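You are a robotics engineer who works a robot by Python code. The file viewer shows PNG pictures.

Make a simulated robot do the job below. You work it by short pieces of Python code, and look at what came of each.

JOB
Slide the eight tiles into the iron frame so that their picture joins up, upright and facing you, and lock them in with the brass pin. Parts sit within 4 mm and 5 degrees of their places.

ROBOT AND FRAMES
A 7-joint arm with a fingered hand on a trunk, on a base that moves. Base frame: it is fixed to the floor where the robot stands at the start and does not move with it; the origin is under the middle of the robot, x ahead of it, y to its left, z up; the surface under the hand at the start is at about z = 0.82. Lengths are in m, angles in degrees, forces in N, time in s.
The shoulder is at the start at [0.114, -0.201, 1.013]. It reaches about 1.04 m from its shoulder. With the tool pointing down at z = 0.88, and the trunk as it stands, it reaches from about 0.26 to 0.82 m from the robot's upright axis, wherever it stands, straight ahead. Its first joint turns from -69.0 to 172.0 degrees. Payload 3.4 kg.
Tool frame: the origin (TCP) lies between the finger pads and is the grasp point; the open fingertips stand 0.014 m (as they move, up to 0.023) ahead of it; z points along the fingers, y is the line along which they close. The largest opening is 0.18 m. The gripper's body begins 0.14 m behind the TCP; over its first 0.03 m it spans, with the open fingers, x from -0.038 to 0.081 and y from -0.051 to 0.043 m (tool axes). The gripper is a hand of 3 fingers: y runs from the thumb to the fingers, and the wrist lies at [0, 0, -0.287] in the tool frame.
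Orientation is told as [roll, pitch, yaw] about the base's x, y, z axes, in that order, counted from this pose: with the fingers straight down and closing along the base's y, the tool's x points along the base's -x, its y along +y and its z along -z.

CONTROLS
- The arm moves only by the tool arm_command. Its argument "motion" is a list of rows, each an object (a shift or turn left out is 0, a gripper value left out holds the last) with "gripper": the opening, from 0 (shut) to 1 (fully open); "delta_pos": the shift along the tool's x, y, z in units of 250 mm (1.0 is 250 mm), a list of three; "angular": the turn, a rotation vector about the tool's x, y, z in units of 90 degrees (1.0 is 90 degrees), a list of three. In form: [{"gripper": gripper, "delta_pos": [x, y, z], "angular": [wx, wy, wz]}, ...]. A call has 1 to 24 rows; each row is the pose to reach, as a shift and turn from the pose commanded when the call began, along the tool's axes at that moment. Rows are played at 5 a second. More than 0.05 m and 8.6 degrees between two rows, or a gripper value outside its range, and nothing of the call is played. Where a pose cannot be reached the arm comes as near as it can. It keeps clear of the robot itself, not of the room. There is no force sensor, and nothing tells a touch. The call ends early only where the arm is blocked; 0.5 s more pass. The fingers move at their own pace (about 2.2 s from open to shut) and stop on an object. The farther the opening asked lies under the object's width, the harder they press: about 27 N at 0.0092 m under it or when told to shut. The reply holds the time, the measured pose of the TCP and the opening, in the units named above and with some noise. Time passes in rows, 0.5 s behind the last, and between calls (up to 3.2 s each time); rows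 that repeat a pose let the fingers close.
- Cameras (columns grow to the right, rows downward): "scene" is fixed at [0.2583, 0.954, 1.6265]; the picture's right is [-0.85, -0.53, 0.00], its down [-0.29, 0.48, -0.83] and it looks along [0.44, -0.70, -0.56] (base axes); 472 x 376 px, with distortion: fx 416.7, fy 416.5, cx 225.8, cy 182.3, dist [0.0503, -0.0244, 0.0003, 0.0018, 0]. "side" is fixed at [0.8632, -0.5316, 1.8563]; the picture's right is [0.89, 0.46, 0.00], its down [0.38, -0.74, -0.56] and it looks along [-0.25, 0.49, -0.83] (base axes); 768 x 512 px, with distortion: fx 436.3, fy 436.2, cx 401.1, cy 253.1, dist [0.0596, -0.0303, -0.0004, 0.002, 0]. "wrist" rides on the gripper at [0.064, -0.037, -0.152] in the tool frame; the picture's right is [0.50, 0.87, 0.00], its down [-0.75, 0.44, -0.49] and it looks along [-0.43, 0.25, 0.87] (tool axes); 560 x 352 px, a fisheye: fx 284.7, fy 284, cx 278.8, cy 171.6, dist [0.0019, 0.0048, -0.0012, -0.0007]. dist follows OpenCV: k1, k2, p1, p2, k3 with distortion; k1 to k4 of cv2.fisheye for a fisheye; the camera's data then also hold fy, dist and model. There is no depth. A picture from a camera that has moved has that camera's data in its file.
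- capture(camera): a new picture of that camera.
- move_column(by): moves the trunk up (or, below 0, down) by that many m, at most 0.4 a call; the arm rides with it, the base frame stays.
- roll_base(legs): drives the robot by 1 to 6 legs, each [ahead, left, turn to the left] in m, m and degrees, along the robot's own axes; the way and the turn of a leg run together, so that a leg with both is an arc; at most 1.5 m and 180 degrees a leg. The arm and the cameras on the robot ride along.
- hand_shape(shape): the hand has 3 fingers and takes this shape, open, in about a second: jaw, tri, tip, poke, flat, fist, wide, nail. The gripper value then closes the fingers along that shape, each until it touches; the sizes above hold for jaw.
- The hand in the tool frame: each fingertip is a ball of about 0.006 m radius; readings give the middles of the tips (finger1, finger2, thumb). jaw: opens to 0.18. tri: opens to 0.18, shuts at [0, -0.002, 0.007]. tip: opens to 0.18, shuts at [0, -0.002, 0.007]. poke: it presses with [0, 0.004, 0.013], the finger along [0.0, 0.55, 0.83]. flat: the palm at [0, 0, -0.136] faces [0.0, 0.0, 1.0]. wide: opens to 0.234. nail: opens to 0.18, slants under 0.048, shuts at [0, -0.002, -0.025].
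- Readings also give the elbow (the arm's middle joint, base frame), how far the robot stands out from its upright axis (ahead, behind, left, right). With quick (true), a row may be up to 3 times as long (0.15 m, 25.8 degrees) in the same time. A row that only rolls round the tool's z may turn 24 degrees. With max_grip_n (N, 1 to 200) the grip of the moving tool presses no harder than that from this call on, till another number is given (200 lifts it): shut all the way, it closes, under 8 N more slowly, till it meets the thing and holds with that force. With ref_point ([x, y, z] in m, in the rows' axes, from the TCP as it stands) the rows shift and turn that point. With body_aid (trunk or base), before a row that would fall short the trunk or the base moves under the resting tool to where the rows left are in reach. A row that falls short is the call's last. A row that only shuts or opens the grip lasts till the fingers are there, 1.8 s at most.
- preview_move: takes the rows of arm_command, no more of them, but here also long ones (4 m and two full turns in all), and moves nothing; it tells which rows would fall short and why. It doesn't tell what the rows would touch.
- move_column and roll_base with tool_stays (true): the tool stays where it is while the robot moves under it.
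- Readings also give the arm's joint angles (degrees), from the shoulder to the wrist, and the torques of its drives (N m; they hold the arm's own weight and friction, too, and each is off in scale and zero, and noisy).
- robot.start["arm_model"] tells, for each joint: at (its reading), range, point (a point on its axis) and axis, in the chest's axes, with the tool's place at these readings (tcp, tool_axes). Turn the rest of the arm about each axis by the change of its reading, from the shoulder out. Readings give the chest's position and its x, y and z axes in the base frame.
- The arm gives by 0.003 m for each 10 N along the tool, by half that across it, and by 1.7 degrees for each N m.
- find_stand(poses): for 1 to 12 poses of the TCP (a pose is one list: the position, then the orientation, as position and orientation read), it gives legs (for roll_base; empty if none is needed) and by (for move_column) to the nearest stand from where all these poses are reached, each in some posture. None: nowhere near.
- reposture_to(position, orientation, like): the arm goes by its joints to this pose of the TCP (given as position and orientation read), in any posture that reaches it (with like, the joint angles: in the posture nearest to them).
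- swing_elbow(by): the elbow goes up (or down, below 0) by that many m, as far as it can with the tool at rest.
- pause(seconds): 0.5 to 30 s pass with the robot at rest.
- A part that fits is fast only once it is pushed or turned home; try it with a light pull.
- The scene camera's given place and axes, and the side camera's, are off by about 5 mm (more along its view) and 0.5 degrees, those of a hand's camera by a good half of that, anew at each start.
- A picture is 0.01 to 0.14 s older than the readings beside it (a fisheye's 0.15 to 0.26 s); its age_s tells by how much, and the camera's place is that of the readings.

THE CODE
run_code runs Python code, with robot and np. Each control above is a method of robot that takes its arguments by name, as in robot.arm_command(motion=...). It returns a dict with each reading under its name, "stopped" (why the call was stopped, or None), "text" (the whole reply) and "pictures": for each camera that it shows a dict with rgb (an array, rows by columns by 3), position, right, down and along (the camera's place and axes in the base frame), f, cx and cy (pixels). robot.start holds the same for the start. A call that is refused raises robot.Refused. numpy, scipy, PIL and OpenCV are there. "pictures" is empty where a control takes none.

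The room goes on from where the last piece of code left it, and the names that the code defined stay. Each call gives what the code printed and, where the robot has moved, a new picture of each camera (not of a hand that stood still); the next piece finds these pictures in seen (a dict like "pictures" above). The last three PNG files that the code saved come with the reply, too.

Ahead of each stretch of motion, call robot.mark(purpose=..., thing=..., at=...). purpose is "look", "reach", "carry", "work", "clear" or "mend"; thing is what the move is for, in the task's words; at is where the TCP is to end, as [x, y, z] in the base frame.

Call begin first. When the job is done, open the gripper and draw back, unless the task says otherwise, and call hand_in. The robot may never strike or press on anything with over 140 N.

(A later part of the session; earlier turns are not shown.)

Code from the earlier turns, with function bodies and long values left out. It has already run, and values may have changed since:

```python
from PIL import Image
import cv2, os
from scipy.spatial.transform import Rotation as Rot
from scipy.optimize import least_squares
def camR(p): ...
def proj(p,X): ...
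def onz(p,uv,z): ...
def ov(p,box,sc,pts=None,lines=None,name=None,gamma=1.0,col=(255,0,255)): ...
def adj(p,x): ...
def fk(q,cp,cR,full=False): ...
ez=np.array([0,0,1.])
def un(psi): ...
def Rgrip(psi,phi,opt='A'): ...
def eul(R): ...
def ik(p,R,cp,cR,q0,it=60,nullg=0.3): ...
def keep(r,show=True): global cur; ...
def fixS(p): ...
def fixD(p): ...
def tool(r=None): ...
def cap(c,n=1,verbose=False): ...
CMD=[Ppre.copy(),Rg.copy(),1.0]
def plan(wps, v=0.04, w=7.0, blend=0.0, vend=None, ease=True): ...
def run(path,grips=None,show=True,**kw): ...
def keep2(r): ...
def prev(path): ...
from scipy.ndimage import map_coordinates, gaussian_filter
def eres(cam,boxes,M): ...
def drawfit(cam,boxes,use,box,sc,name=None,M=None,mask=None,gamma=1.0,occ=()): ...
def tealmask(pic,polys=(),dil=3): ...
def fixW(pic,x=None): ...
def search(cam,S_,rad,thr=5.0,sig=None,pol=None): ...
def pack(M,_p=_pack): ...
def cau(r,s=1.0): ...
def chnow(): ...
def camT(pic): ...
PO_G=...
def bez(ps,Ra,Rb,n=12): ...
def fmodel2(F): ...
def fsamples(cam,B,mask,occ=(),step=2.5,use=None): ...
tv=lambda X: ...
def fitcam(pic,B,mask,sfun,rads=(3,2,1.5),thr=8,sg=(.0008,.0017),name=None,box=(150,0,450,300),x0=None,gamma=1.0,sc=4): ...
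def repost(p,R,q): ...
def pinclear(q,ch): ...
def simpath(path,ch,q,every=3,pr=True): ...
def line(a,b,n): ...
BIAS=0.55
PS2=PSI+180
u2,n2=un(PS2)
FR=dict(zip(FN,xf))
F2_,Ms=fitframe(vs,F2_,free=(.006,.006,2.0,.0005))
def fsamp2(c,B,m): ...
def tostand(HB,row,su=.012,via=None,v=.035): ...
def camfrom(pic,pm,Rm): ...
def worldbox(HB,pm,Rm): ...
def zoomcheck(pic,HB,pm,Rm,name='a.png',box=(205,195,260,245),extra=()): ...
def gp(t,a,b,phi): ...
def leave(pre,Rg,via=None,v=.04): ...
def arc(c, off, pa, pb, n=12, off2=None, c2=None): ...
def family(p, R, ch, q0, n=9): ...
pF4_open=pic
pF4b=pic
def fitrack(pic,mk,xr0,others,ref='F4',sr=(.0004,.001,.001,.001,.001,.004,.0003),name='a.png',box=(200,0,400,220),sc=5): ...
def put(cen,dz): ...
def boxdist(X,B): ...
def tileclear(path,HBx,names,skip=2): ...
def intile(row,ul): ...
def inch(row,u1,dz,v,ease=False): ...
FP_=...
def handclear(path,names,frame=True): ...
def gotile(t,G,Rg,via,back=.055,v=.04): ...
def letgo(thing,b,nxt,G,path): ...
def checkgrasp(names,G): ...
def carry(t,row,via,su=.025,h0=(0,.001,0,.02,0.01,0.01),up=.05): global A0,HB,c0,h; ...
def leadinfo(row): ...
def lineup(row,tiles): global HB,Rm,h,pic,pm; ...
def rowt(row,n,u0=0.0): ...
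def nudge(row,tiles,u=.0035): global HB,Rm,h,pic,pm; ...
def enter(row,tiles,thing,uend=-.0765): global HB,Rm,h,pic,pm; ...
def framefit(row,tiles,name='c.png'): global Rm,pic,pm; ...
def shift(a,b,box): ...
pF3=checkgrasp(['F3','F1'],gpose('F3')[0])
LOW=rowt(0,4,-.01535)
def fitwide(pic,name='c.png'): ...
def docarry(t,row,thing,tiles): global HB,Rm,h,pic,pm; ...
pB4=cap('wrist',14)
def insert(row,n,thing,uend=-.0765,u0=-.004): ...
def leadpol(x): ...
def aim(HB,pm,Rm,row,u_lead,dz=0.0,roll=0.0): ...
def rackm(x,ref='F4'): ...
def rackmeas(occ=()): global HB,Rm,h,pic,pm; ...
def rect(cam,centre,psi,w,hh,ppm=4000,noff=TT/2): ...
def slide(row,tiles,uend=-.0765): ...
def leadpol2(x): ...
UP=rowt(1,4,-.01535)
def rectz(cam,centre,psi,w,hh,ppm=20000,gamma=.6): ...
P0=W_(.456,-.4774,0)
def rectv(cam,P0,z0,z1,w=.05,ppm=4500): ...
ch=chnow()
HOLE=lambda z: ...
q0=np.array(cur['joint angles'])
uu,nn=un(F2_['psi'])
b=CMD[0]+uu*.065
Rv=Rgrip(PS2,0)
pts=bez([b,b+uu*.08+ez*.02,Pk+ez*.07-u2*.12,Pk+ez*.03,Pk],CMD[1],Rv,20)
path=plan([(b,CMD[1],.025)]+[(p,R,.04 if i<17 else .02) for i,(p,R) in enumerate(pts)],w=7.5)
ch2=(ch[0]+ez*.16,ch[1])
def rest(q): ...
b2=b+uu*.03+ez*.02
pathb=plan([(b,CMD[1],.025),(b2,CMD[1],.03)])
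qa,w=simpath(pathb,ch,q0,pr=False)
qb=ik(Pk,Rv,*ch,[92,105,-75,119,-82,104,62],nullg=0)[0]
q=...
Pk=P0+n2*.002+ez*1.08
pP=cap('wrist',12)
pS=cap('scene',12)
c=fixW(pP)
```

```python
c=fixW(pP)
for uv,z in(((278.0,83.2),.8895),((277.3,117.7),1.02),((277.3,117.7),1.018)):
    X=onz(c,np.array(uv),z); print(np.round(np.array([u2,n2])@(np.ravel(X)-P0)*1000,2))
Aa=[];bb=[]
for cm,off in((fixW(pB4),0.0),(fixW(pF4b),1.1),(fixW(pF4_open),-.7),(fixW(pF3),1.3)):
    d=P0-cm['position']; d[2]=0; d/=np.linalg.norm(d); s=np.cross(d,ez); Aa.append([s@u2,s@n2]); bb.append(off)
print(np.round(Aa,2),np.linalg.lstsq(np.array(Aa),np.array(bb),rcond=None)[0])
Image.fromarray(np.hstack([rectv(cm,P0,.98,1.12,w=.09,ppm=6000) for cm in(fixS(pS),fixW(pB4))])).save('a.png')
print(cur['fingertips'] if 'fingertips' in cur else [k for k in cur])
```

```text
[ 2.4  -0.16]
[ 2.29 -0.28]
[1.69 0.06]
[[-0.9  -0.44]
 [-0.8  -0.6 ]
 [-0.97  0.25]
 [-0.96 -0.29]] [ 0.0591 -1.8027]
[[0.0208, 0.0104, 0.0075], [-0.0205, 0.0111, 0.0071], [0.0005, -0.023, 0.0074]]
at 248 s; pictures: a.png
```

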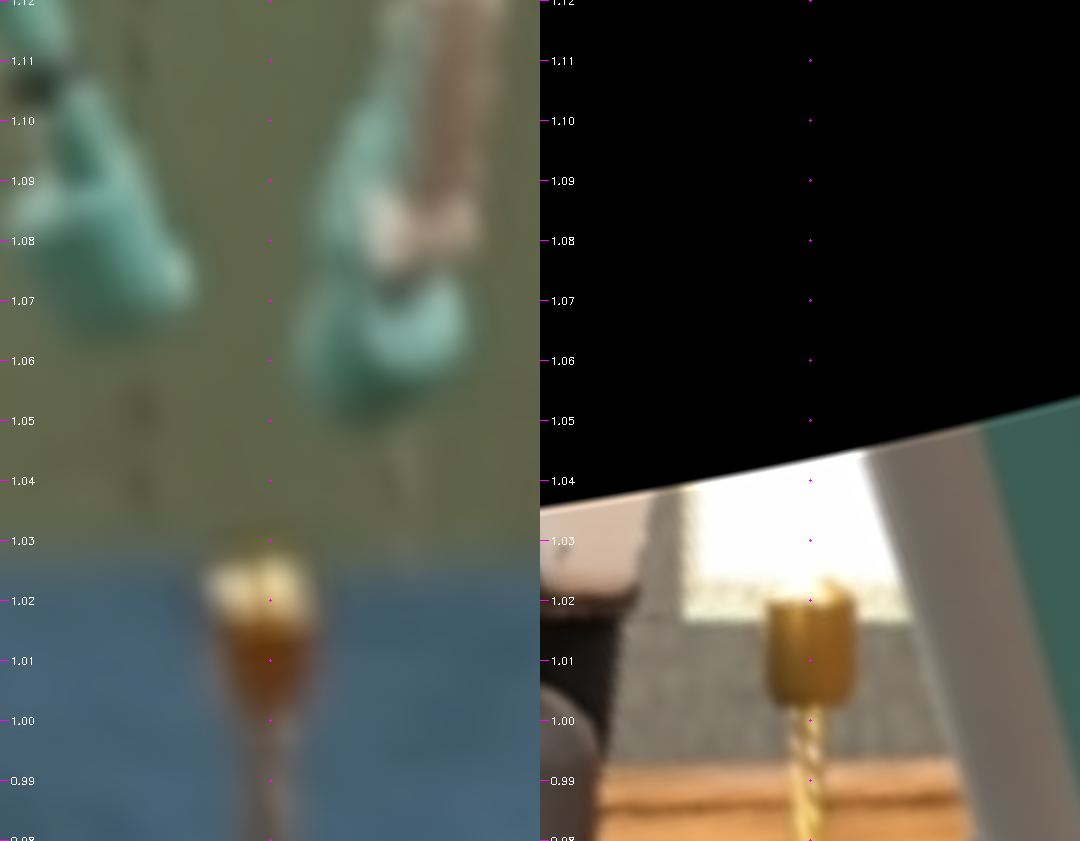

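```python
K0=P0+u2*.0021-n2*.0002
Gk=K0+ez*1.017
path=plan([(K0+ez*1.045,Rv,.02),(Gk,Rv,.012)])
r=run(path,0.19)
pP2=cap('wrist',10); c=fixW(pP2)
a=ov(c,(240,60,320,200),7,pts=np.array([K0+ez*z for z in(.83,.8895,1.002,1.02)]))
r=run([(CMD[0].copy(),CMD[1].copy())],0.0,max_grip_n=10)
pP3=cap('wrist',10); b_=ov(fixW(pP3),(240,60,320,200),7,pts=np.array([K0+ez*z for z in(.83,.8895,1.002,1.02)]))
Image.fromarray(np.hstack([a,b_])).save('a.png'); print(cur['fingertips'])
```

```text
t 249.4 pos [0.5092, -0.4211, 1.0171] ori [0.1, -0.2, 96.9] gap 0.034 err mm [-0.9  0.6  0.1] q [84.2, 108.3, -77.7, 121.8, -85.6, 93.3, 61.5]
t 250.9 pos [0.5092, -0.4213, 1.0168] ori [0.1, -0.2, 96.9] gap 0.0138 err mm [-0.9  0.4 -0.2] q [84.2, 108.3, -77.8, 121.8, -85.6, 93.3, 61.4]
[[0.0089, 0.0052, 0.0076], [-0.0116, 0.0071, 0.0073], [0.0001, -0.0108, 0.006]]
at 251 s; pictures: scene, wrist, side, a.png
```

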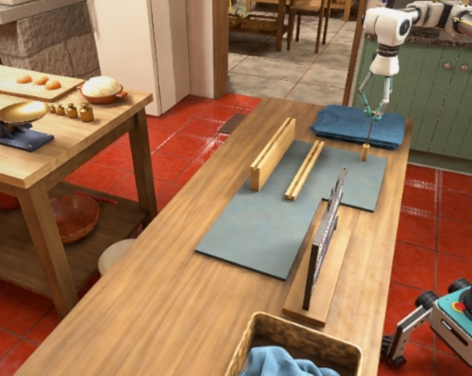

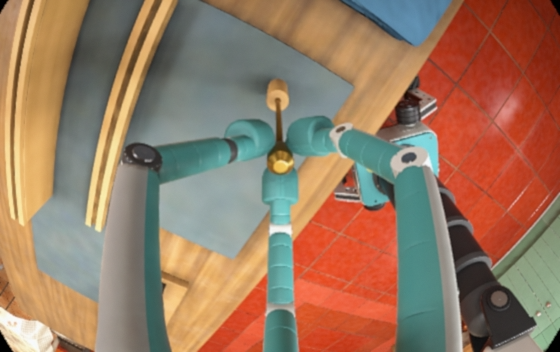

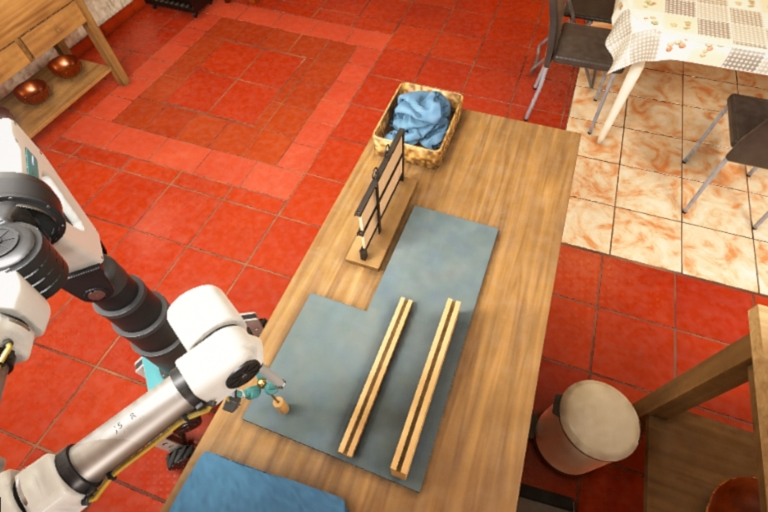

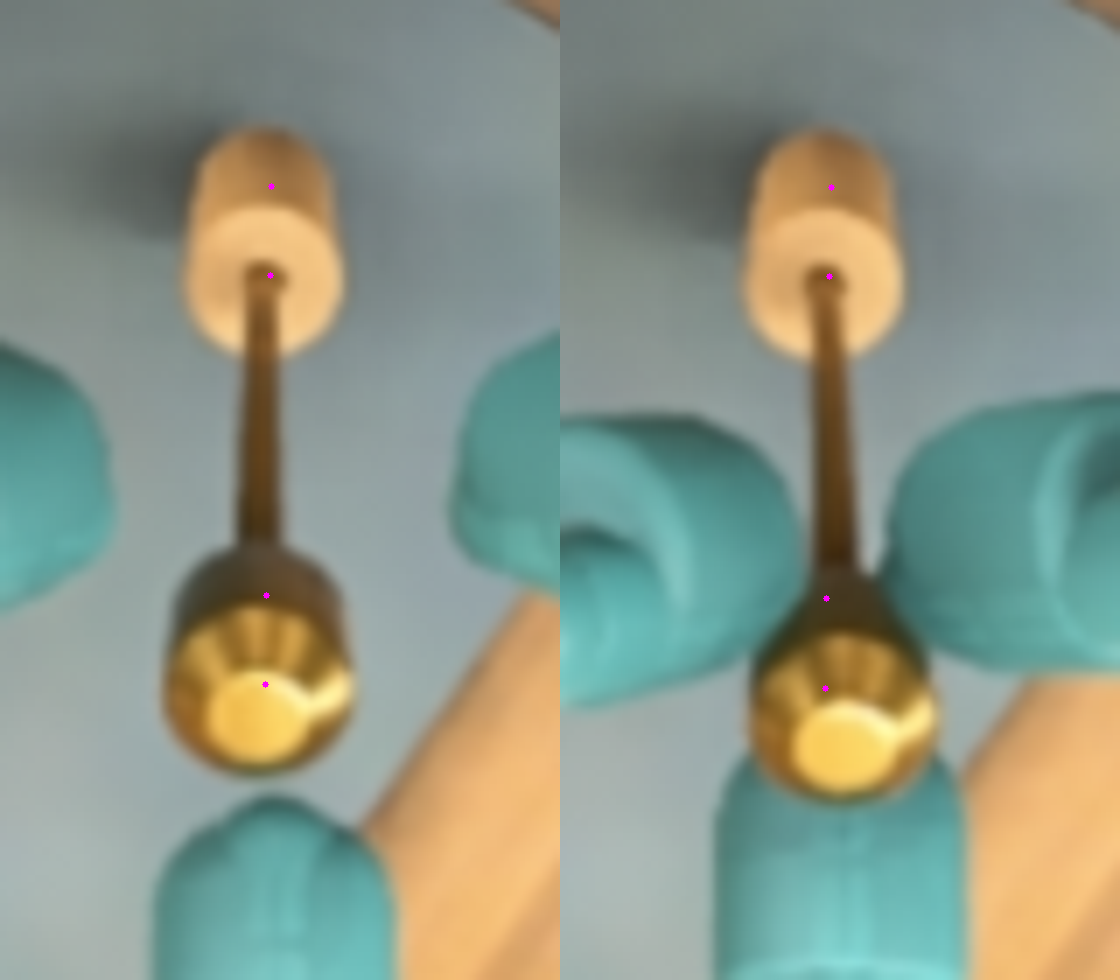

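```python
pS_h=cap('scene',10); pD_h=cap('side',10)
robot.mark(purpose='carry',thing='brass pin: out of its holder',at=[float(x) for x in Gk+ez*.16])
c0_=np.array(cur['chest position']); r=keep(robot.move_column(by=0.16),False); print(r['text'])
CMD[0]=CMD[0]+(np.array(cur['chest position'])-c0_)*ez; keep2(r)
pP4=cap('wrist',14); pS=cap('scene',16); pD=cap('side',16)
ov(fixW(pP4),(240,50,320,190),7,name='a.png')
Image.fromarray(np.hstack([rectv(cm,K0,.96,1.21,w=.06,ppm=4500) for cm in(fixS(pS),fixD(pD))])).save('b.png')
print('holder shift',shift(pS_h,pS,(355,146,375,166)))
```

```text
t: 253.4
position: [0.5094, -0.4219, 1.1631]
orientation: [0.0, -0.2, 96.9]
finger_gap: 0.0138
shape: jaw
fingertips: [[0.0089, 0.0052, 0.0076], [-0.0116, 0.0071, 0.0073], [0.0001, -0.0108, 0.006]]
joint angles: [49.5, 112.9, -54.2, 120.8, -78.8, 80.5, 59.4]
joint torques: [3.16, 14.44, 7.13, -1.53, 0.63, 0.14, 0.02]
elbow: [0.3938, -0.7584, 1.5035]
trunk travel left (down, up): [-0.515, 0.027]
robot x, y, heading: [-0.0268, -0.3767, 54.5]
stands out: [0.329, 0.281, 0.264, 0.641]
chest position: [-0.0258, -0.3783, 1.4082]
chest axes: [[0.5797, 0.8148, -0.0007], [-0.8148, 0.5797, 0.0036], [0.0034, -0.0015, 1.0]]
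stopped: the arm was blocked; the commanded pose is now the measured one
t 253.4 pos [0.5094, -0.4219, 1.1631] ori [0.0, -0.2, 96.9] gap 0.0138 err mm [-0.7 -0.2  3.3] q [49.5, 112.9, -54.2, 120.8, -78.8, 80.5, 59.4]
  ! stopped: the arm was blocked; the commanded pose is now the measured one
holder shift [-0.03  0.01]
at 253 s; pictures: scene, wrist, side, a.png, b.png
```

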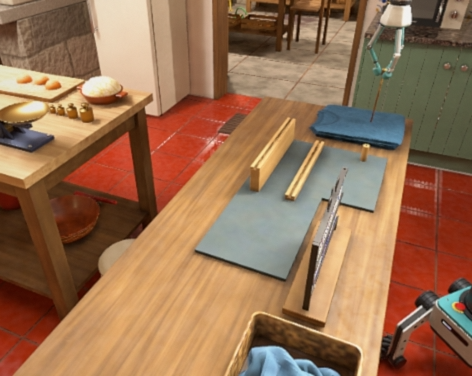

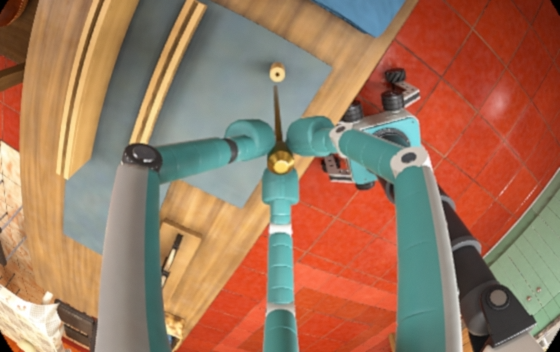

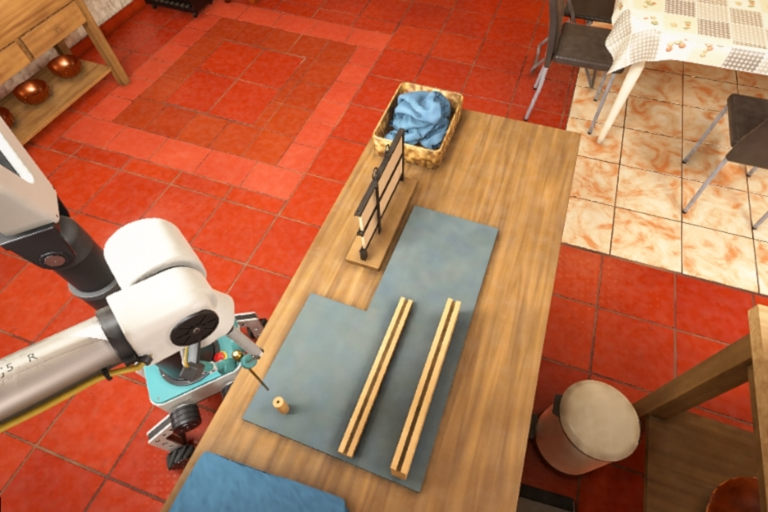

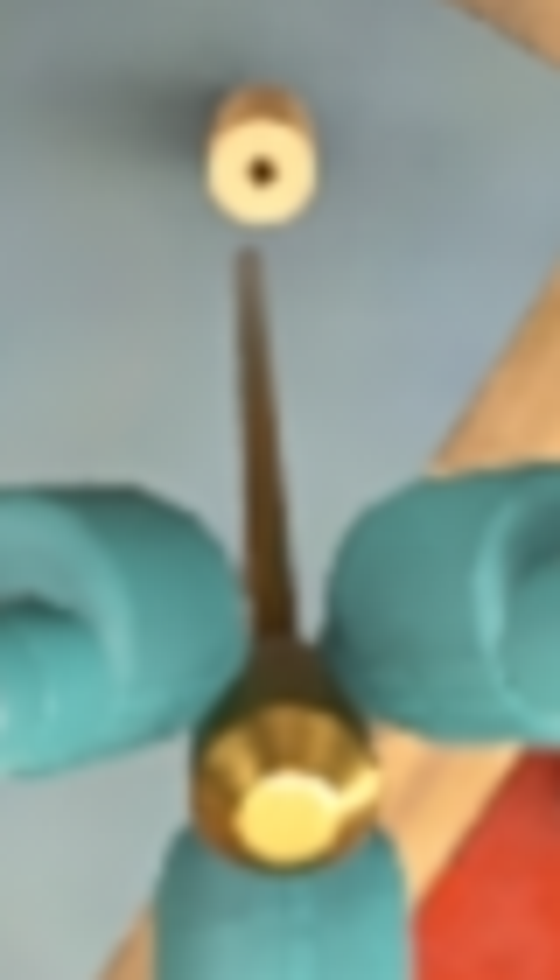

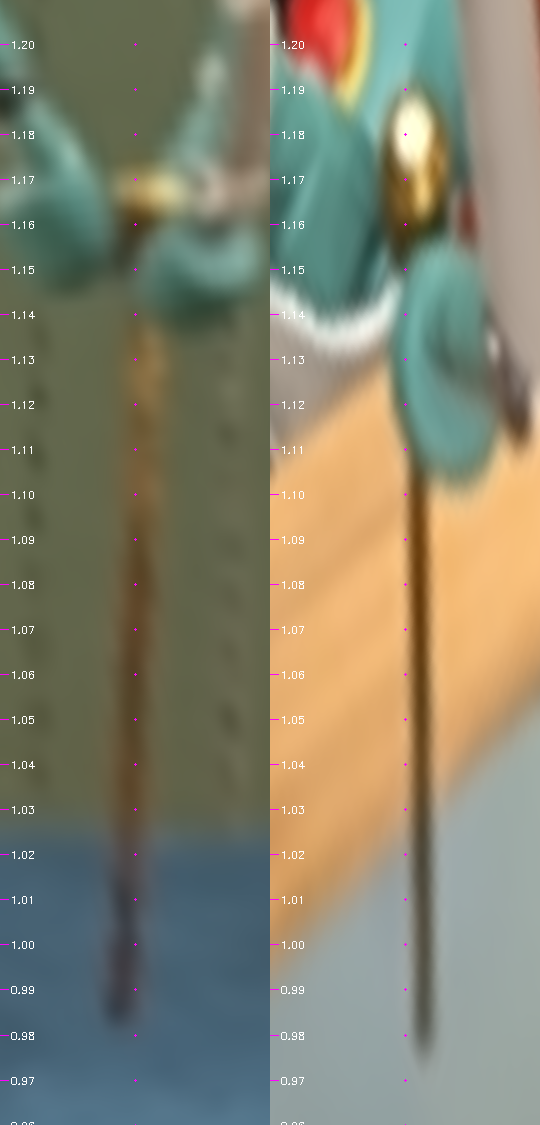

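```python
rr=[robot.capture(camera='scene') for i in range(8)]
try:
    P_=np.mean([tool(x)[0] for x in rr],0); print('torques',np.round(np.mean([x['joint torques'] for x in rr],0),2))
except Exception as e: print(e); P_=tool(cur)[0]
cw=fixW(pP4); ct=camT(pP4); Rm=camR(cw).T@camR(ct); pm=cw['position']-Rm@ct['position']; print(P_,pm,np.round(np.degrees(Rot.from_matrix(Rv.T@Rm).as_rotvec()),2))
CMD[0]=pm.copy(); CMD[1]=Rm.copy()
def centreline(cam,A,B,f0,f1,rad_m=.0025,n=40,mode='edges'):
    out=[]
    for f in np.linspace(f0,f1,n):
        X=A+(B-A)*f; uv=proj(cam,X[None])[0]; t=proj(cam,(X+(B-A)*1e-3)[None])[0]-uv; t/=np.linalg.norm(t); nrm=np.array([-t[1],t[0]])
        d=X-cam['position']; s=np.cross(d,B-A); s/=np.linalg.norm(s); w=np.linalg.norm(proj(cam,(X+s*rad_m)[None])[0]-uv)
        R_=w+4.0; ds=np.arange(-R_,R_+.01,.1)
        prof=np.mean([np.stack([map_coordinates(cam['f32'][...,c],[(uv[1]+nrm[1]*ds+t[1]*a),(uv[0]+nrm[0]*ds+t[0]*a)],order=1) for c in range(3)],-1) for a in(-.7,0,.7)],0)
        bgL=prof[:8].mean(0); bgR=prof[-8:].mean(0); bg=bgL+(bgR-bgL)*np.linspace(0,1,len(ds))[:,None]
        dev=np.linalg.norm(prof-bg,axis=1); pk=dev.max()
        if pk<12 or np.linalg.norm(bgL-bgR)>0.6*pk: continue
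        k=np.where(dev>0.5*pk)[0]; out.append((f,uv+nrm*(ds[k[0]]+ds[k[-1]])/2,nrm,(ds[k[-1]]-ds[k[0]])/2/w*rad_m,pk))
    return out
def fitpin(views,x,zA=.015,zB=.182,pr=True):
    # views: (camera in the tool frame, f0, f1, free offset sd in px); x: xy of the axis at zA and at zB
    for it in range(3):
        A=np.r_[x[:2],zA]; B=np.r_[x[2:4],zB]; M=[centreline(v[0],A,B,v[1],v[2]) for v in views]
        def res(y):
            A=np.r_[y[:2],zA]; B=np.r_[y[2:4],zB]; o=[]
            for k,(v,m) in enumerate(zip(views,M)):
                if m:
                    f=np.array([a[0] for a in m]); uv=proj(v[0],A+(B-A)*f[:,None]); o+=list(cau((((uv-np.array([a[1] for a in m]))*np.array([a[2] for a in m])).sum(1)+y[4+k])/.2)*.5)
                o.append(y[4+k]/v[3])
            return np.r_[o,(y[:2]-KXY)/.0004]
        o_=least_squares(res,np.r_[x[:4],np.zeros(len(views))],x_scale=[.001]*4+[.3]*len(views)); x=o_.x
    if pr: print('pin top xy',np.round(x[:2]*1000,2),'tip xy',np.round(x[2:4]*1000,2),'offs',np.round(x[4:],2),'sd',np.round(np.sqrt(np.diag(np.linalg.inv(o_.jac.T@o_.jac)))[:4]*1000,2),'n',[len(m) for m in M],'radius',[np.round(np.median([a[3] for a in m])*1000,2) for m in M if m])
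    return x[:4],M
def intool(cam,pm,Rm):
    q=dict(cam); q['position']=Rm.T@(cam['position']-pm); q['right'],q['down'],q['along']=camR(cam)@Rm; return q
# knob's top ring centre
Xk=np.ravel(onz(ct,np.array([283/7+240-.5,786/7+50-.5]),-.003)); print('knob',Xk)
KXY=Xk[:2]
views=[(ct,.2,.93,.05),(intool(fixS(pS),pm,Rm),.1,.95,1.0),(intool(fixD(pD),pm,Rm),.3,.92,1.0)]
xp,M=fitpin(views,np.r_[KXY,.002,-.003])
ims=[]
for v,m,box,sc in zip(views,M,((260,70,300,170),(360,60,400,122),(225,345,275,400)),(8,13,14)):
    A_=ov(v[0],box,sc,lines=[(np.r_[xp[:2],.015],np.r_[xp[2:4],.182])])
    for a in m: q=(a[1]-np.array(box[:2])+.5)*sc-.5; cv2.circle(A_,(int(q[0]),int(q[1])),1,(0,255,0),-1)
    ims.append(np.pad(A_,((0,810-A_.shape[0]),(0,0),(0,0))))
Image.fromarray(np.hstack(ims)).save('a.png')
```

```text
'position'
[ 0.5094 -0.4219  1.1631] [ 0.5089 -0.4221  1.163 ] [ 0.11  0.   -0.13]
knob [-0.0013  0.0014 -0.003 ]
pin top xy [-1.54  1.17] tip xy [-0.7  -4.94] offs [-0.   -0.25 -1.33] sd [0.34 0.25 0.87 0.61] n [40, 40, 40] radius [np.float64(2.12), np.float64(3.42), np.float64(2.08)]
at 253 s; pictures: a.png
```

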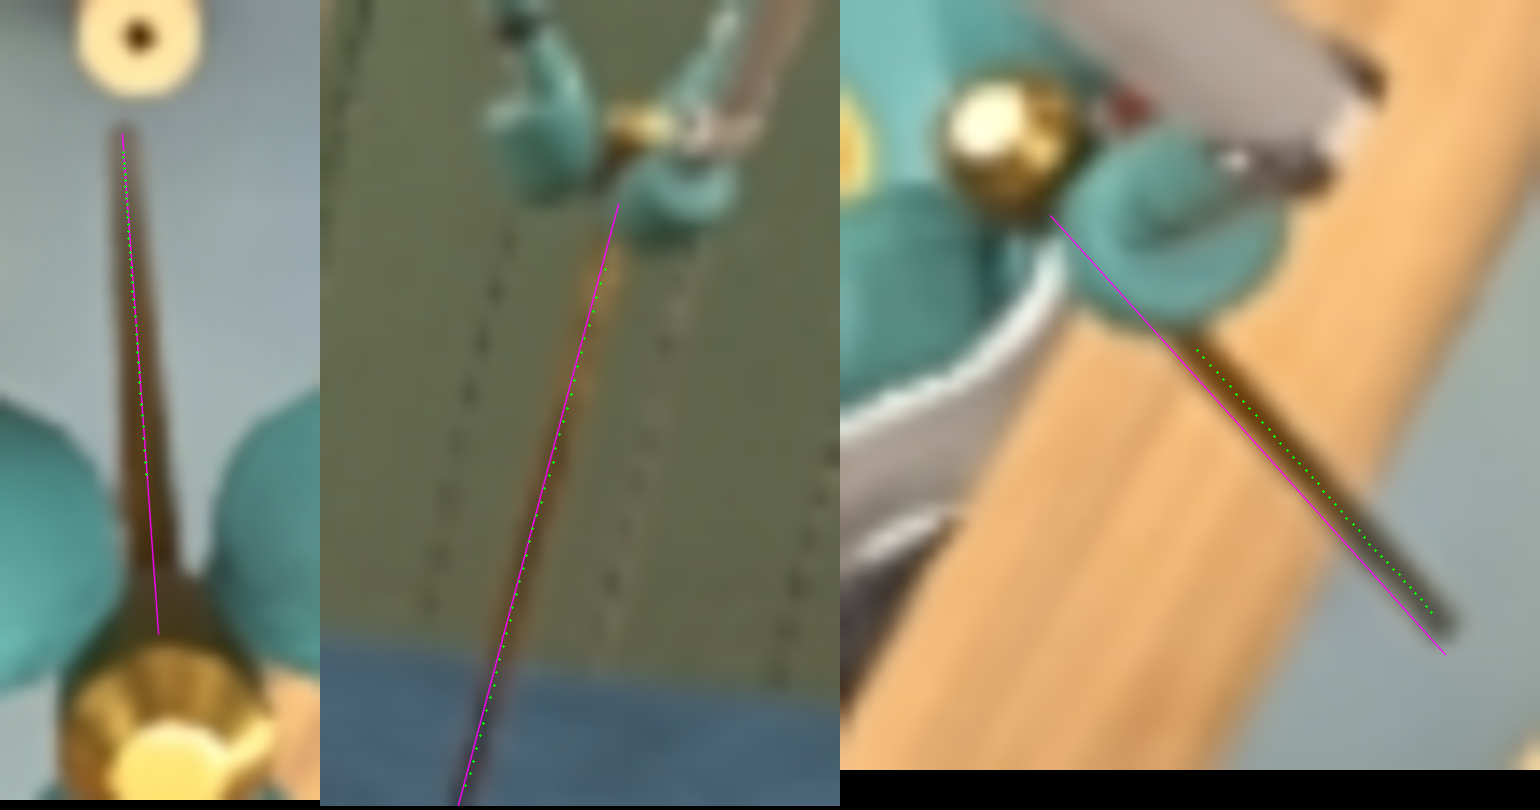

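```python
ch=chnow(); q0=np.array(cur['joint angles']); ZT=F2_['z0']+2*FR['P']; print('rail top',ZT)
def pinpose(xp,tip,zB=.182,zA=.015,Rbase=None):
    d=np.r_[xp[2:4]-xp[:2],zB-zA]; d/=np.linalg.norm(d); Rb=Rv if Rbase is None else Rbase
    ax=np.cross(d,[0,0,1.]); Rl=Rot.from_rotvec(ax/np.linalg.norm(ax)*np.arccos(d[2])).as_matrix(); R=Rb@Rl
    return tip-R@np.r_[xp[2:4],zB],R
ph,Rh=pinpose(xp,HOLE(ZT+.030)); print(np.r_[tv(ph),ph[2]],eul(Rh))
for q,m,el,e in family(ph,Rh,ch,[100,38,-88,75,-86,98,84],3): print('  ',np.round(q),'m%.0f e%.4f'%(m,e),np.round(np.r_[tv(el),el[2]],2))
qb=ik(ph,Rh,*ch,[104,38,-92,75,-83,98,84],nullg=0)[0]
for f in np.linspace(0,1,11):
    q=q0+(qb-q0)*f; p,R=fk(q,*ch)[:2]; tp=p+R@np.r_[xp[2:4],.182]; print(np.round(np.r_[tv(tp),tp[2]],3),np.round(R[:,2],2))
print('rows'); path=plan([(p,R,.04) for p,R in bez([CMD[0],CMD[0]+ez*.08-u2*.1,ph+uu*.08+ez*.01,ph],CMD[1],Rh,14)])
print(simpath(path,ch,q0,2))
print('after swing'); 
for q,m,el,e in family(CMD[0],CMD[1],ch,q0,5)[5:]:
    q2,w=simpath(path,ch,q,pr=False); print(np.round(q),np.round(el[2],3),'->',np.round(q2),w)
```

```text
rail top 1.0410974506405184
[ 0.4711 -0.0447  1.2532] [ 2.0966 -0.2904 96.8447]
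   [  85.   33.  -58.   69. -103.  115.   80.] m0 e0.0008 [ 0.45 -0.37  1.4 ]
   [ 89.  35. -68.  69. -96. 110.  80.] m5 e0.0000 [ 0.46 -0.38  1.42]
   [ 95.  36. -78.  69. -90. 106.  81.] m9 e0.0000 [ 0.46 -0.39  1.44]
   [100.  37. -88.  69. -83. 101.  80.] m14 e0.0000 [ 0.45 -0.39  1.47]
   [106.  37. -98.  69. -77.  96.  80.] m19 e0.0000 [ 0.45 -0.4   1.49]
   [ 111.   36. -108.   69.  -70.   92.   78.] m23 e0.0000 [ 0.44 -0.4   1.52]
   [ 116.   35. -118.   70.  -64.   87.   77.] m28 e0.0000 [ 0.44 -0.4   1.54]
[ 0.456 -0.479  0.984] [ 0.01  0.   -1.  ]
[ 0.462 -0.43   0.972] [-0.05  0.06 -1.  ]
[ 0.466 -0.38   0.964] [-0.1   0.1  -0.99]
[ 0.468 -0.33   0.961] [-0.15  0.13 -0.98]
[ 0.468 -0.28   0.962] [-0.18  0.14 -0.97]
[ 0.466 -0.232  0.968] [-0.21  0.13 -0.97]
[ 0.465 -0.187  0.979] [-0.21  0.11 -0.97]
[ 0.464 -0.146  0.994] [-0.2   0.09 -0.98]
[ 0.464 -0.108  1.015] [-0.17  0.06 -0.98]
[ 0.466 -0.074  1.04 ] [-0.11  0.03 -0.99]
[ 0.469 -0.043  1.071] [-0.04  0.   -1.  ]
rows
   [ 0.455 -0.465  1.173] [ 49. 110. -51. 119. -79.  84.  61.] m25 e0.0000 pin 0.223 [ 0.41 -0.75  1.49]
   [ 0.457 -0.395  1.207] [ 47.  92. -35. 115. -83. 101.  72.] m14 e0.0000 pin 0.268 [ 0.47 -0.69  1.43]
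   [ 0.46  -0.319  1.229] [ 59.  72. -36. 109. -90. 115.  80.] m0 e0.0077 pin 0.296 [ 0.51 -0.58  1.36]
   [ 0.464 -0.242  1.244] [ 75.  62. -52. 100. -91. 115.  83.] m0 e0.0065 pin 0.283 [ 0.53 -0.51  1.38]
   [ 0.468 -0.164  1.252] [ 82.  51. -59.  89. -94. 115.  84.] m0 e0.0010 pin 0.285 [ 0.53 -0.43  1.39]
   [ 0.471 -0.086  1.255] [ 85.  40. -61.  77. -98. 114.  82.] m1 e0.0000 pin 0.300 [ 0.51 -0.36  1.4 ]
   [ 0.471 -0.045  1.253] [  87.   34.  -62.   69. -100.  113.   80.] m2 e0.0000 pin 0.313 [ 0.5  -0.32  1.41]
(array([  86.7777,   34.246 ,  -62.349 ,   68.8313, -100.1585,  113.099 ,   79.9447]), (-1, np.float64(0.223), 84))
after swing
[ 49. 112. -54. 120. -79.  81.  59.] 1.502 -> [  87.   34.  -62.   69. -100.  113.   80.] (-1, np.float64(0.223), 84)
[ 60. 110. -61. 120. -81.  85.  60.] 1.474 -> [  87.   34.  -62.   69. -100.  113.   80.] (-1, np.float64(0.223), 88)
[ 70. 108. -69. 120. -84.  89.  60.] 1.45 -> [ 87.  34. -63.  69. -99. 113.  80.] (0, np.float64(0.223), 92)
[ 81. 107. -77. 119. -85.  93.  60.] 1.428 -> [ 92.  36. -72.  69. -93. 108.  81.] (5, np.float64(0.223), 95)
[ 92. 106. -85. 119. -87.  96.  61.] 1.409 -> [ 97.  37. -82.  69. -87. 104.  81.] (10, np.float64(0.223), 98)
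[103. 106. -93. 119. -89. 100.  61.] 1.39 -> [102.  37. -91.  69. -81.  99.  80.] (12, np.float64(0.223), 99)
at 253 s; pictures: none, as the robot has not moved
```

```python
pts=bez([CMD[0],CMD[0]+ez*.02-u2*.12,ph+uu*.13+ez*.003,ph],CMD[1],Rh,16)
path=plan([(p,R,.035 if i<14 else .02) for i,(p,R) in enumerate(pts)])
tips=np.array([p+R@np.r_[xp[2:4],.182] for p,R in path]); print(np.round([np.r_[tv(t),t[2]] for t in tips],3)); prev(path)
robot.mark(purpose='carry',thing='brass pin: to above the top hole',at=[float(x) for x in ph])
r=run(path,0.0)
pQ=cap('wrist',20); pS=cap('scene',16); pD=cap('side',16)
c=fixW(pQ); Bm=fmodel2(F2_)
a=drawfit(c,Bm,range(15),(240,40,320,170),8,gamma=.7); b_=ov(c,(240,40,320,170),8,gamma=.7); Image.fromarray(np.hstack([a,b_])).save('a.png')
```

```text
[[ 0.46  -0.464  0.984]
 [ 0.46  -0.432  0.991]
 [ 0.461 -0.399  0.999]
 [ 0.462 -0.367  1.007]
 [ 0.463 -0.334  1.016]
 [ 0.464 -0.302  1.025]
 [ 0.465 -0.27   1.033]
 [ 0.466 -0.238  1.042]
 [ 0.467 -0.205  1.049]
 [ 0.469 -0.172  1.057]
 [ 0.469 -0.14   1.063]
 [ 0.47  -0.107  1.067]
 [ 0.47  -0.082  1.07 ]
 [ 0.47  -0.063  1.071]
 [ 0.469 -0.049  1.071]
 [ 0.469 -0.043  1.071]]
preview: every row is in reach
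fingertips at the last pose, as now bent (base frame): [[0.471, 0.003, 1.246], [0.466, 0.024, 1.246], [0.485, 0.014, 1.246]]
t 257.4 pos [0.4756, 0.0138, 1.253] ori [2.3, -0.5, 96.7] gap 0.0141 err mm [ 2.5  2.  -0.2] q [96.0, 36.7, -79.2, 69.5, -88.4, 105.1, 81.6]
at 257 s; pictures: scene, wrist, side, a.png
```

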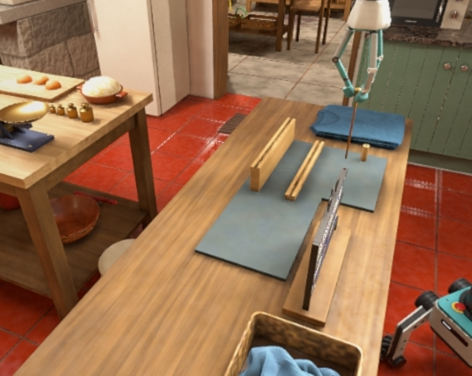

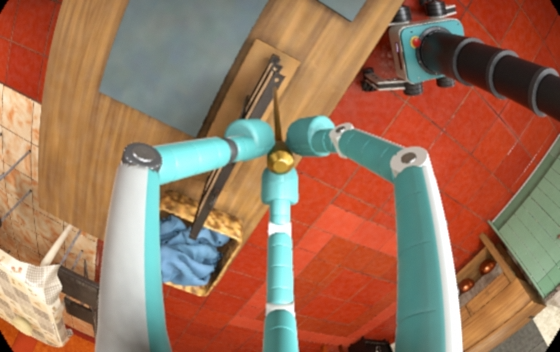

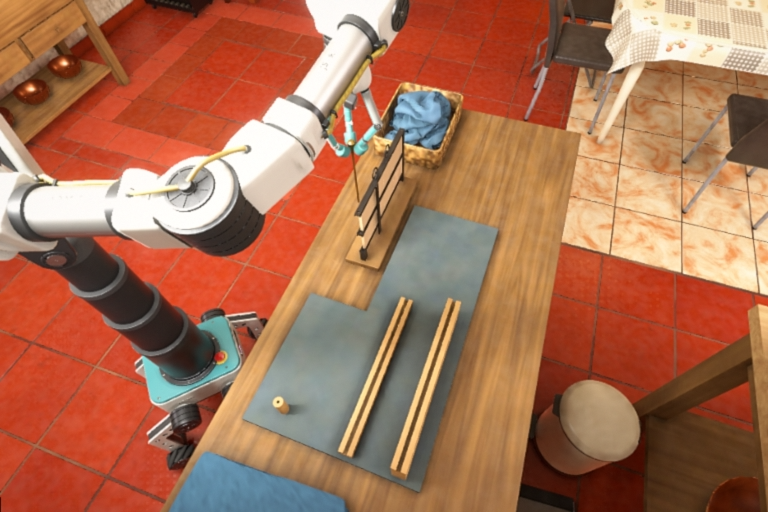

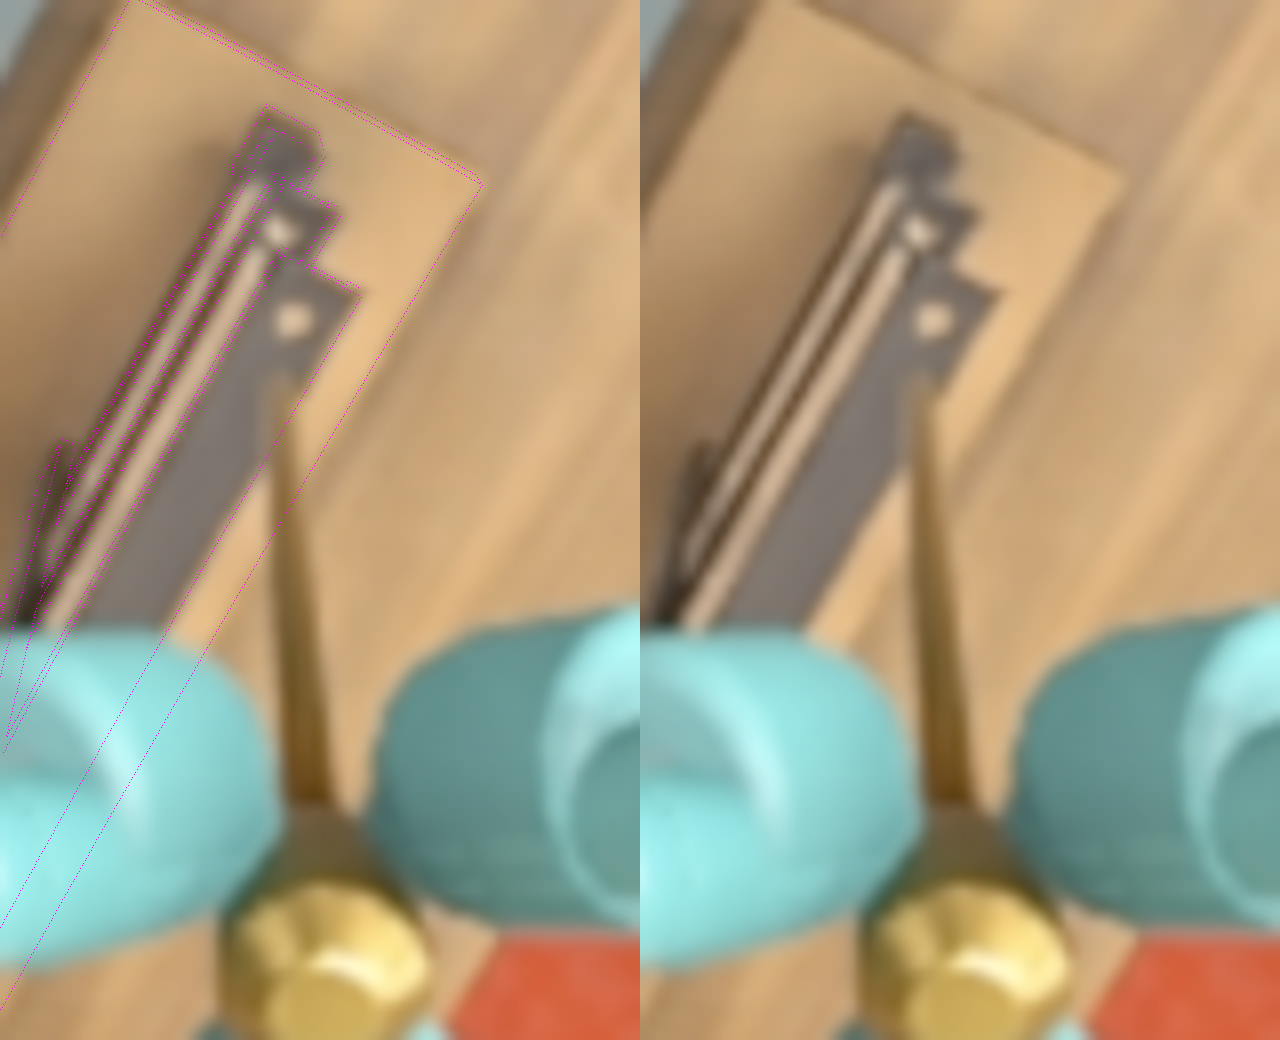

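```python
def pinmask(cam,A,B,w=4):
    m=np.zeros(cam['rgb'].shape[:2],np.uint8); q=np.round(proj(cam,A+(B-A)*np.linspace(-.2,1.02,12)[:,None])).astype(np.int32); cv2.polylines(m,[q],False,1,2*w+1); return m>0
def refext(cam,mask,name=None,box=None,sc=10):
    # local image shift of a fixed camera on the frame
    B=fmodel2(F2_)[:14]; x=np.zeros(6); s_=np.r_[[.001]*3,[.001]*3]
    for rad in(2,1.5,1.2):
        c=adj(cam,x); S_=[s for s in fsamples(c,B,mask,occ=LOW+UP,step=1.0)]
        M=pack(search(c,S_,rad,8))
        x=least_squares(lambda x:np.r_[0.6*cau((eres(adj(cam,x),B,M)+BIAS*M['c'])*M['w']/0.3),x/s_],x,x_scale=s_).x
    c=adj(cam,x); print('ext corr',np.round(x*1000,2),len(M['w']))
    return c
def spot(cam,X,r=3.2):
    uv=proj(cam,X[None])[0]
    for it in range(4):
        yy,xx=np.mgrid[int(uv[1])-6:int(uv[1])+8,int(uv[0])-6:int(uv[0])+8]; L=cam['f32'][yy,xx].mean(2); d=np.hypot(xx-uv[0],yy-uv[1])
        bg=np.median(L[(d>r)&(d<r+1.2)]); w=np.clip(L-bg,0,None)*np.clip(r+.5-d,0,1); uv=np.array([(w*xx).sum(),(w*yy).sum()])/w.sum()
    return uv,np.sqrt(w.sum()/w.max()/np.pi)
def pinmeas(pQ,pS,pD,xp,f1=(.9,.95,.92),zB=.182,f0=(.2,.1,.3)):
    ct=camT(pQ); mk=tealmask(pQ,PO_G,3)|pinmask(ct,np.r_[xp[:2],.015],np.r_[xp[2:4],zB],4); mk[150:,235:330]=True
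    pm,Rm,cw=fitcam(pQ,fmodel2(F2_),mk,lambda c,B,m:fsamples(c,B,m,step=1.0,occ=LOW+UP),rads=(2.5,2,1.5,1.2),thr=6,name='b.png',box=(180,40,320,260),gamma=.7,sc=5)
    A=pm+Rm@np.r_[xp[:2],.015]; B=pm+Rm@np.r_[xp[2:4],zB]
    cs=refext(fixS(pS),pinmask(fixS(pS),A,B,3)); cd=refext(fixD(pD),pinmask(fixD(pD),A,B,3))
    views=[(ct,f0[0],f1[0],.05),(intool(cs,pm,Rm),f0[1],f1[1],.6),(intool(cd,pm,Rm),f0[2],f1[2],.6)]
    xp,M=fitpin(views,xp,zB=zB)
    A=pm+Rm@np.r_[xp[:2],.015]; B=pm+Rm@np.r_[xp[2:4],zB]; uu,nn=un(F2_['psi']); AA=np.array([uu,nn,ez])
    print('knob base',np.round(AA@(A-HOLE(ZT))*1000,2),'tip',np.round(AA@(B-HOLE(ZT))*1000,2),'true-cmd',np.round((pm-CMD[0])*1000,1))
    return pm,Rm,cw,cs,cd,xp,M,A,B
pm,Rm,cw,cs,cd,xp,M,A_,B_=pinmeas(pQ,pS,pD,xp,f1=(.6,.95,.92))
uu,nn=un(F2_['psi']); AA=np.array([uu,nn,ez])
for k in(2,1):
    z=F2_['z0']+k*FR['P']-.002; uv,rp=spot(cw,HOLE(z)); print('hole',k,np.round(uv,2),np.round(AA@(np.ravel(onz(cw,uv,z))-HOLE(z))*1000,2),'r px',np.round(rp,2))
ims=[rectv(cm,HOLE(0),1.02,1.12,w=.04,ppm=9000) for cm in(cs,cd)]
ims.append(ov(cw,(262,65,292,110),20,pts=np.array([B_,HOLE(ZT),HOLE(ZT-FR['P'])])))
Image.fromarray(np.hstack([i[:900] for i in ims])).save('a.png')
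```

```text
cam n 200 med 0.15 corr [ 0.63  0.4  -0.74 -1.25  1.65 -1.24] sd [0.46 0.5  0.72 1.12 1.15 0.66]
ext corr [-0.   -0.25  0.24 -0.38 -0.02 -0.11] 239
ext corr [-0.37  0.2  -0.63 -0.74  1.53 -0.21] 386
pin top xy [-1.5   1.09] tip xy [-4.23 -4.59] offs [-0.    0.09  0.11] sd [0.35 0.28 1.59 0.92] n [38, 36, 29] radius [np.float64(2.15), np.float64(3.01), np.float64(2.26)]
knob base [ -1.85  -2.62 197.91] tip [-5.08 -1.68 30.82] true-cmd [2.3 2.2 0.8]
hole 2 [276.02  79.55] [ 0.35 -0.45  0.  ] r px 2.1
hole 1 [274.02  68.72] [-0.3  -1.32  0.  ] r px 1.87
at 257 s; pictures: b.png, a.png
```

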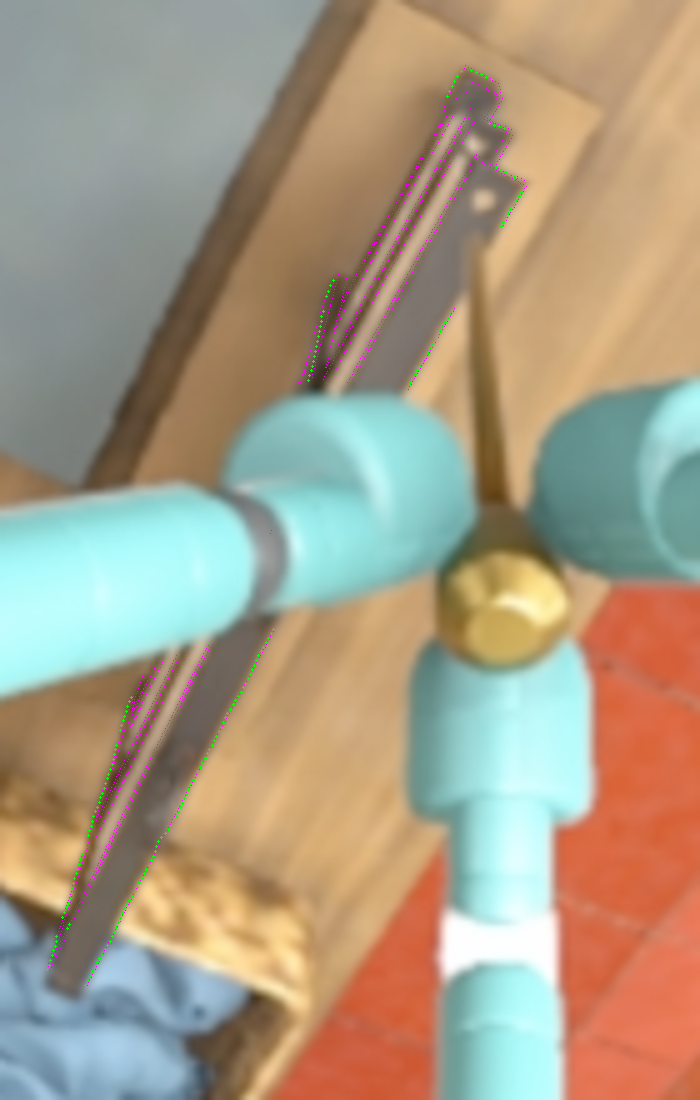

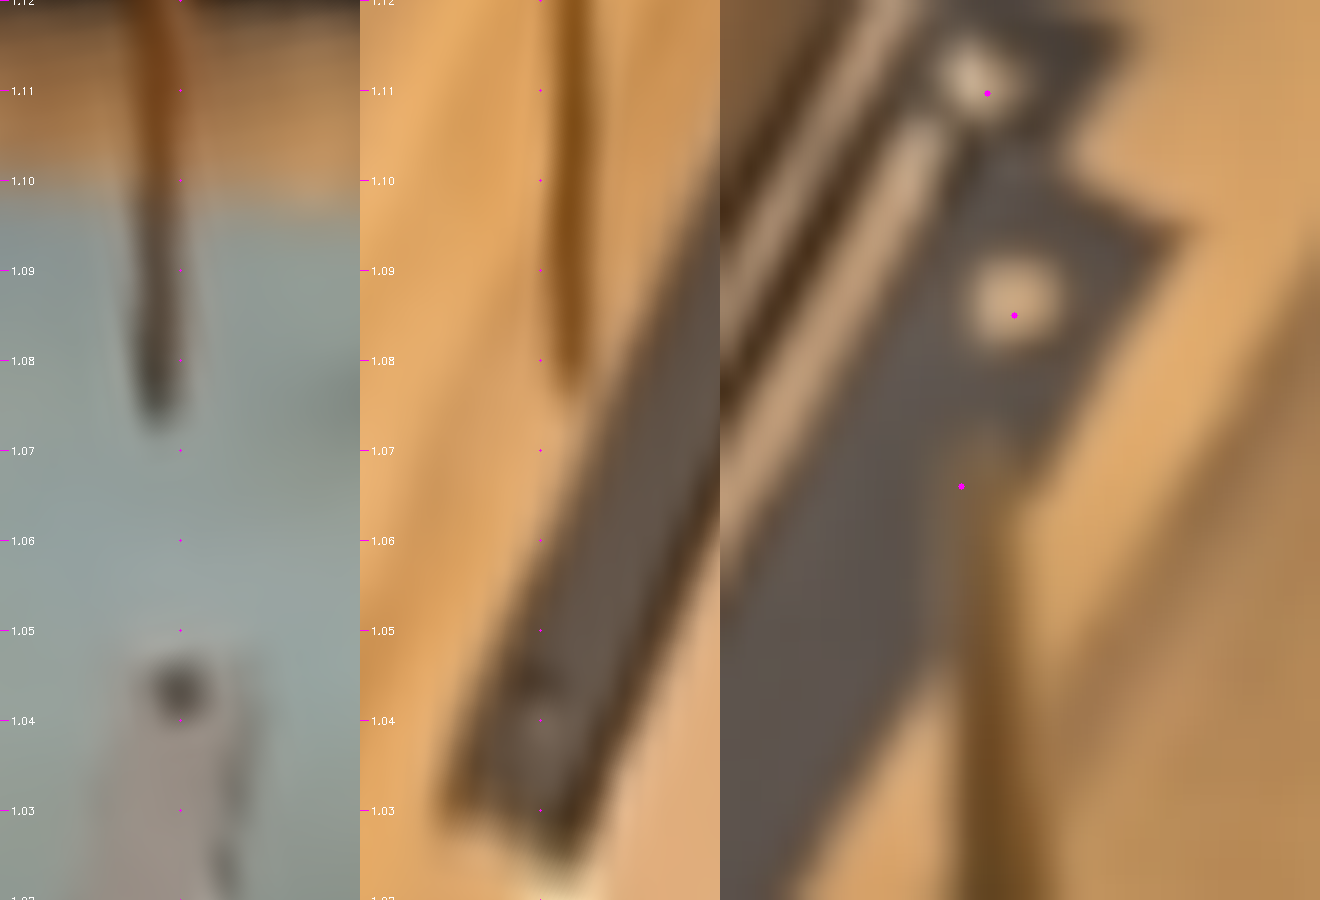

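```python
def tipuv(pic,xp,zB=.182):
    ct=camT(pic); A=np.r_[xp[:2],.015]; B=np.r_[xp[2:4],zB]; m=centreline(ct,A,B,.25,.93)
    P=np.array([a[1] for a in m]); k=np.polyfit(P[:,1],P[:,0],1)
    ys=np.arange(80,95,.05); xs=np.polyval(k,ys); prof=np.stack([map_coordinates(pic['f32'][...,c],[ys,xs],order=1) for c in range(3)],-1)
    return k,ys,prof,m
xp0=np.array([-.00154,.00117,-.0007,-.00494])
k,ys,prof,m=tipuv(pP4,xp0); print('line',k,np.polyval(k,[86.5,100,120])); print(np.round(np.c_[ys,prof][::10],1))
print('width by f',[(round(a[0],2),round(a[3]*1000,2)) for a in m[::5]])
m2=centreline(camT(pQ),np.r_[xp0[:2],.015],np.r_[xp0[2:],.182],.15,.5); print('pQ offs',np.round([a[1][0]-np.polyval(k,a[1][1]) for a in m2[::4]],2))
Image.fromarray(np.hstack([ov(p_,(262,76,302,178),10) for p_ in(pP4,pQ)])).save('a.png')
```

```text
line [  0.0717 268.6325] [274.8371 275.8054 277.24  ]
[[ 80.  238.4 219.9 168.1]
 [ 80.5 219.7 205.4 161.8]
 [ 81.  201.1 191.  155.7]
 [ 81.5 178.8 173.7 147.3]
 [ 82.  156.2 156.2 138.7]
 [ 82.5 148.3 151.6 139.9]
 [ 83.  140.2 146.7 140.9]
 [ 83.5 139.3 146.  141.7]
 [ 84.  138.5 145.1 142.5]
 [ 84.5 132.7 137.  133.3]
 [ 85.  126.8 128.8 123.9]
 [ 85.5 122.3 121.5 114.8]
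 [ 86.  117.8 114.3 105.7]
 [ 86.5 117.2 111.8 101.8]
 [ 87.  116.7 109.5  98. ]
 [ 87.5 117.2 109.4  97. ]
 [ 88.  117.7 109.2  96. ]
 [ 88.5 117.3 108.7  95. ]
 [ 89.  117.  108.4  94.1]
 [ 89.5 116.  107.3  92.8]
 [ 90.  115.1 106.3  91.5]
 [ 90.5 113.9 104.8  89.9]
 [ 91.  112.8 103.3  88.3]
 [ 91.5 112.  102.3  87.2]
 [ 92.  111.3 101.3  86. ]
 [ 92.5 110.1 100.1  84.6]
 [ 93.  109.   98.9  83.2]
 [ 93.5 107.9  97.7  81.8]
 [ 94.  106.8  96.5  80.3]
 [ 94.5 105.7  95.2  78.8]]
width by f [(np.float64(0.25), np.float64(2.22)), (np.float64(0.34), np.float64(2.16)), (np.float64(0.42), np.float64(2.11)), (np.float64(0.51), np.float64(2.13)), (np.float64(0.6), np.float64(2.1)), (np.float64(0.69), np.float64(2.15)), (np.float64(0.77), np.float64(2.1)), (np.float64(0.86), np.float64(2.08))]
pQ offs [-0.68 -0.59 -0.51 -0.63 -0.75 -0.78 -0.81 -0.84 -0.98 -1.02]
at 257 s; pictures: a.png
```

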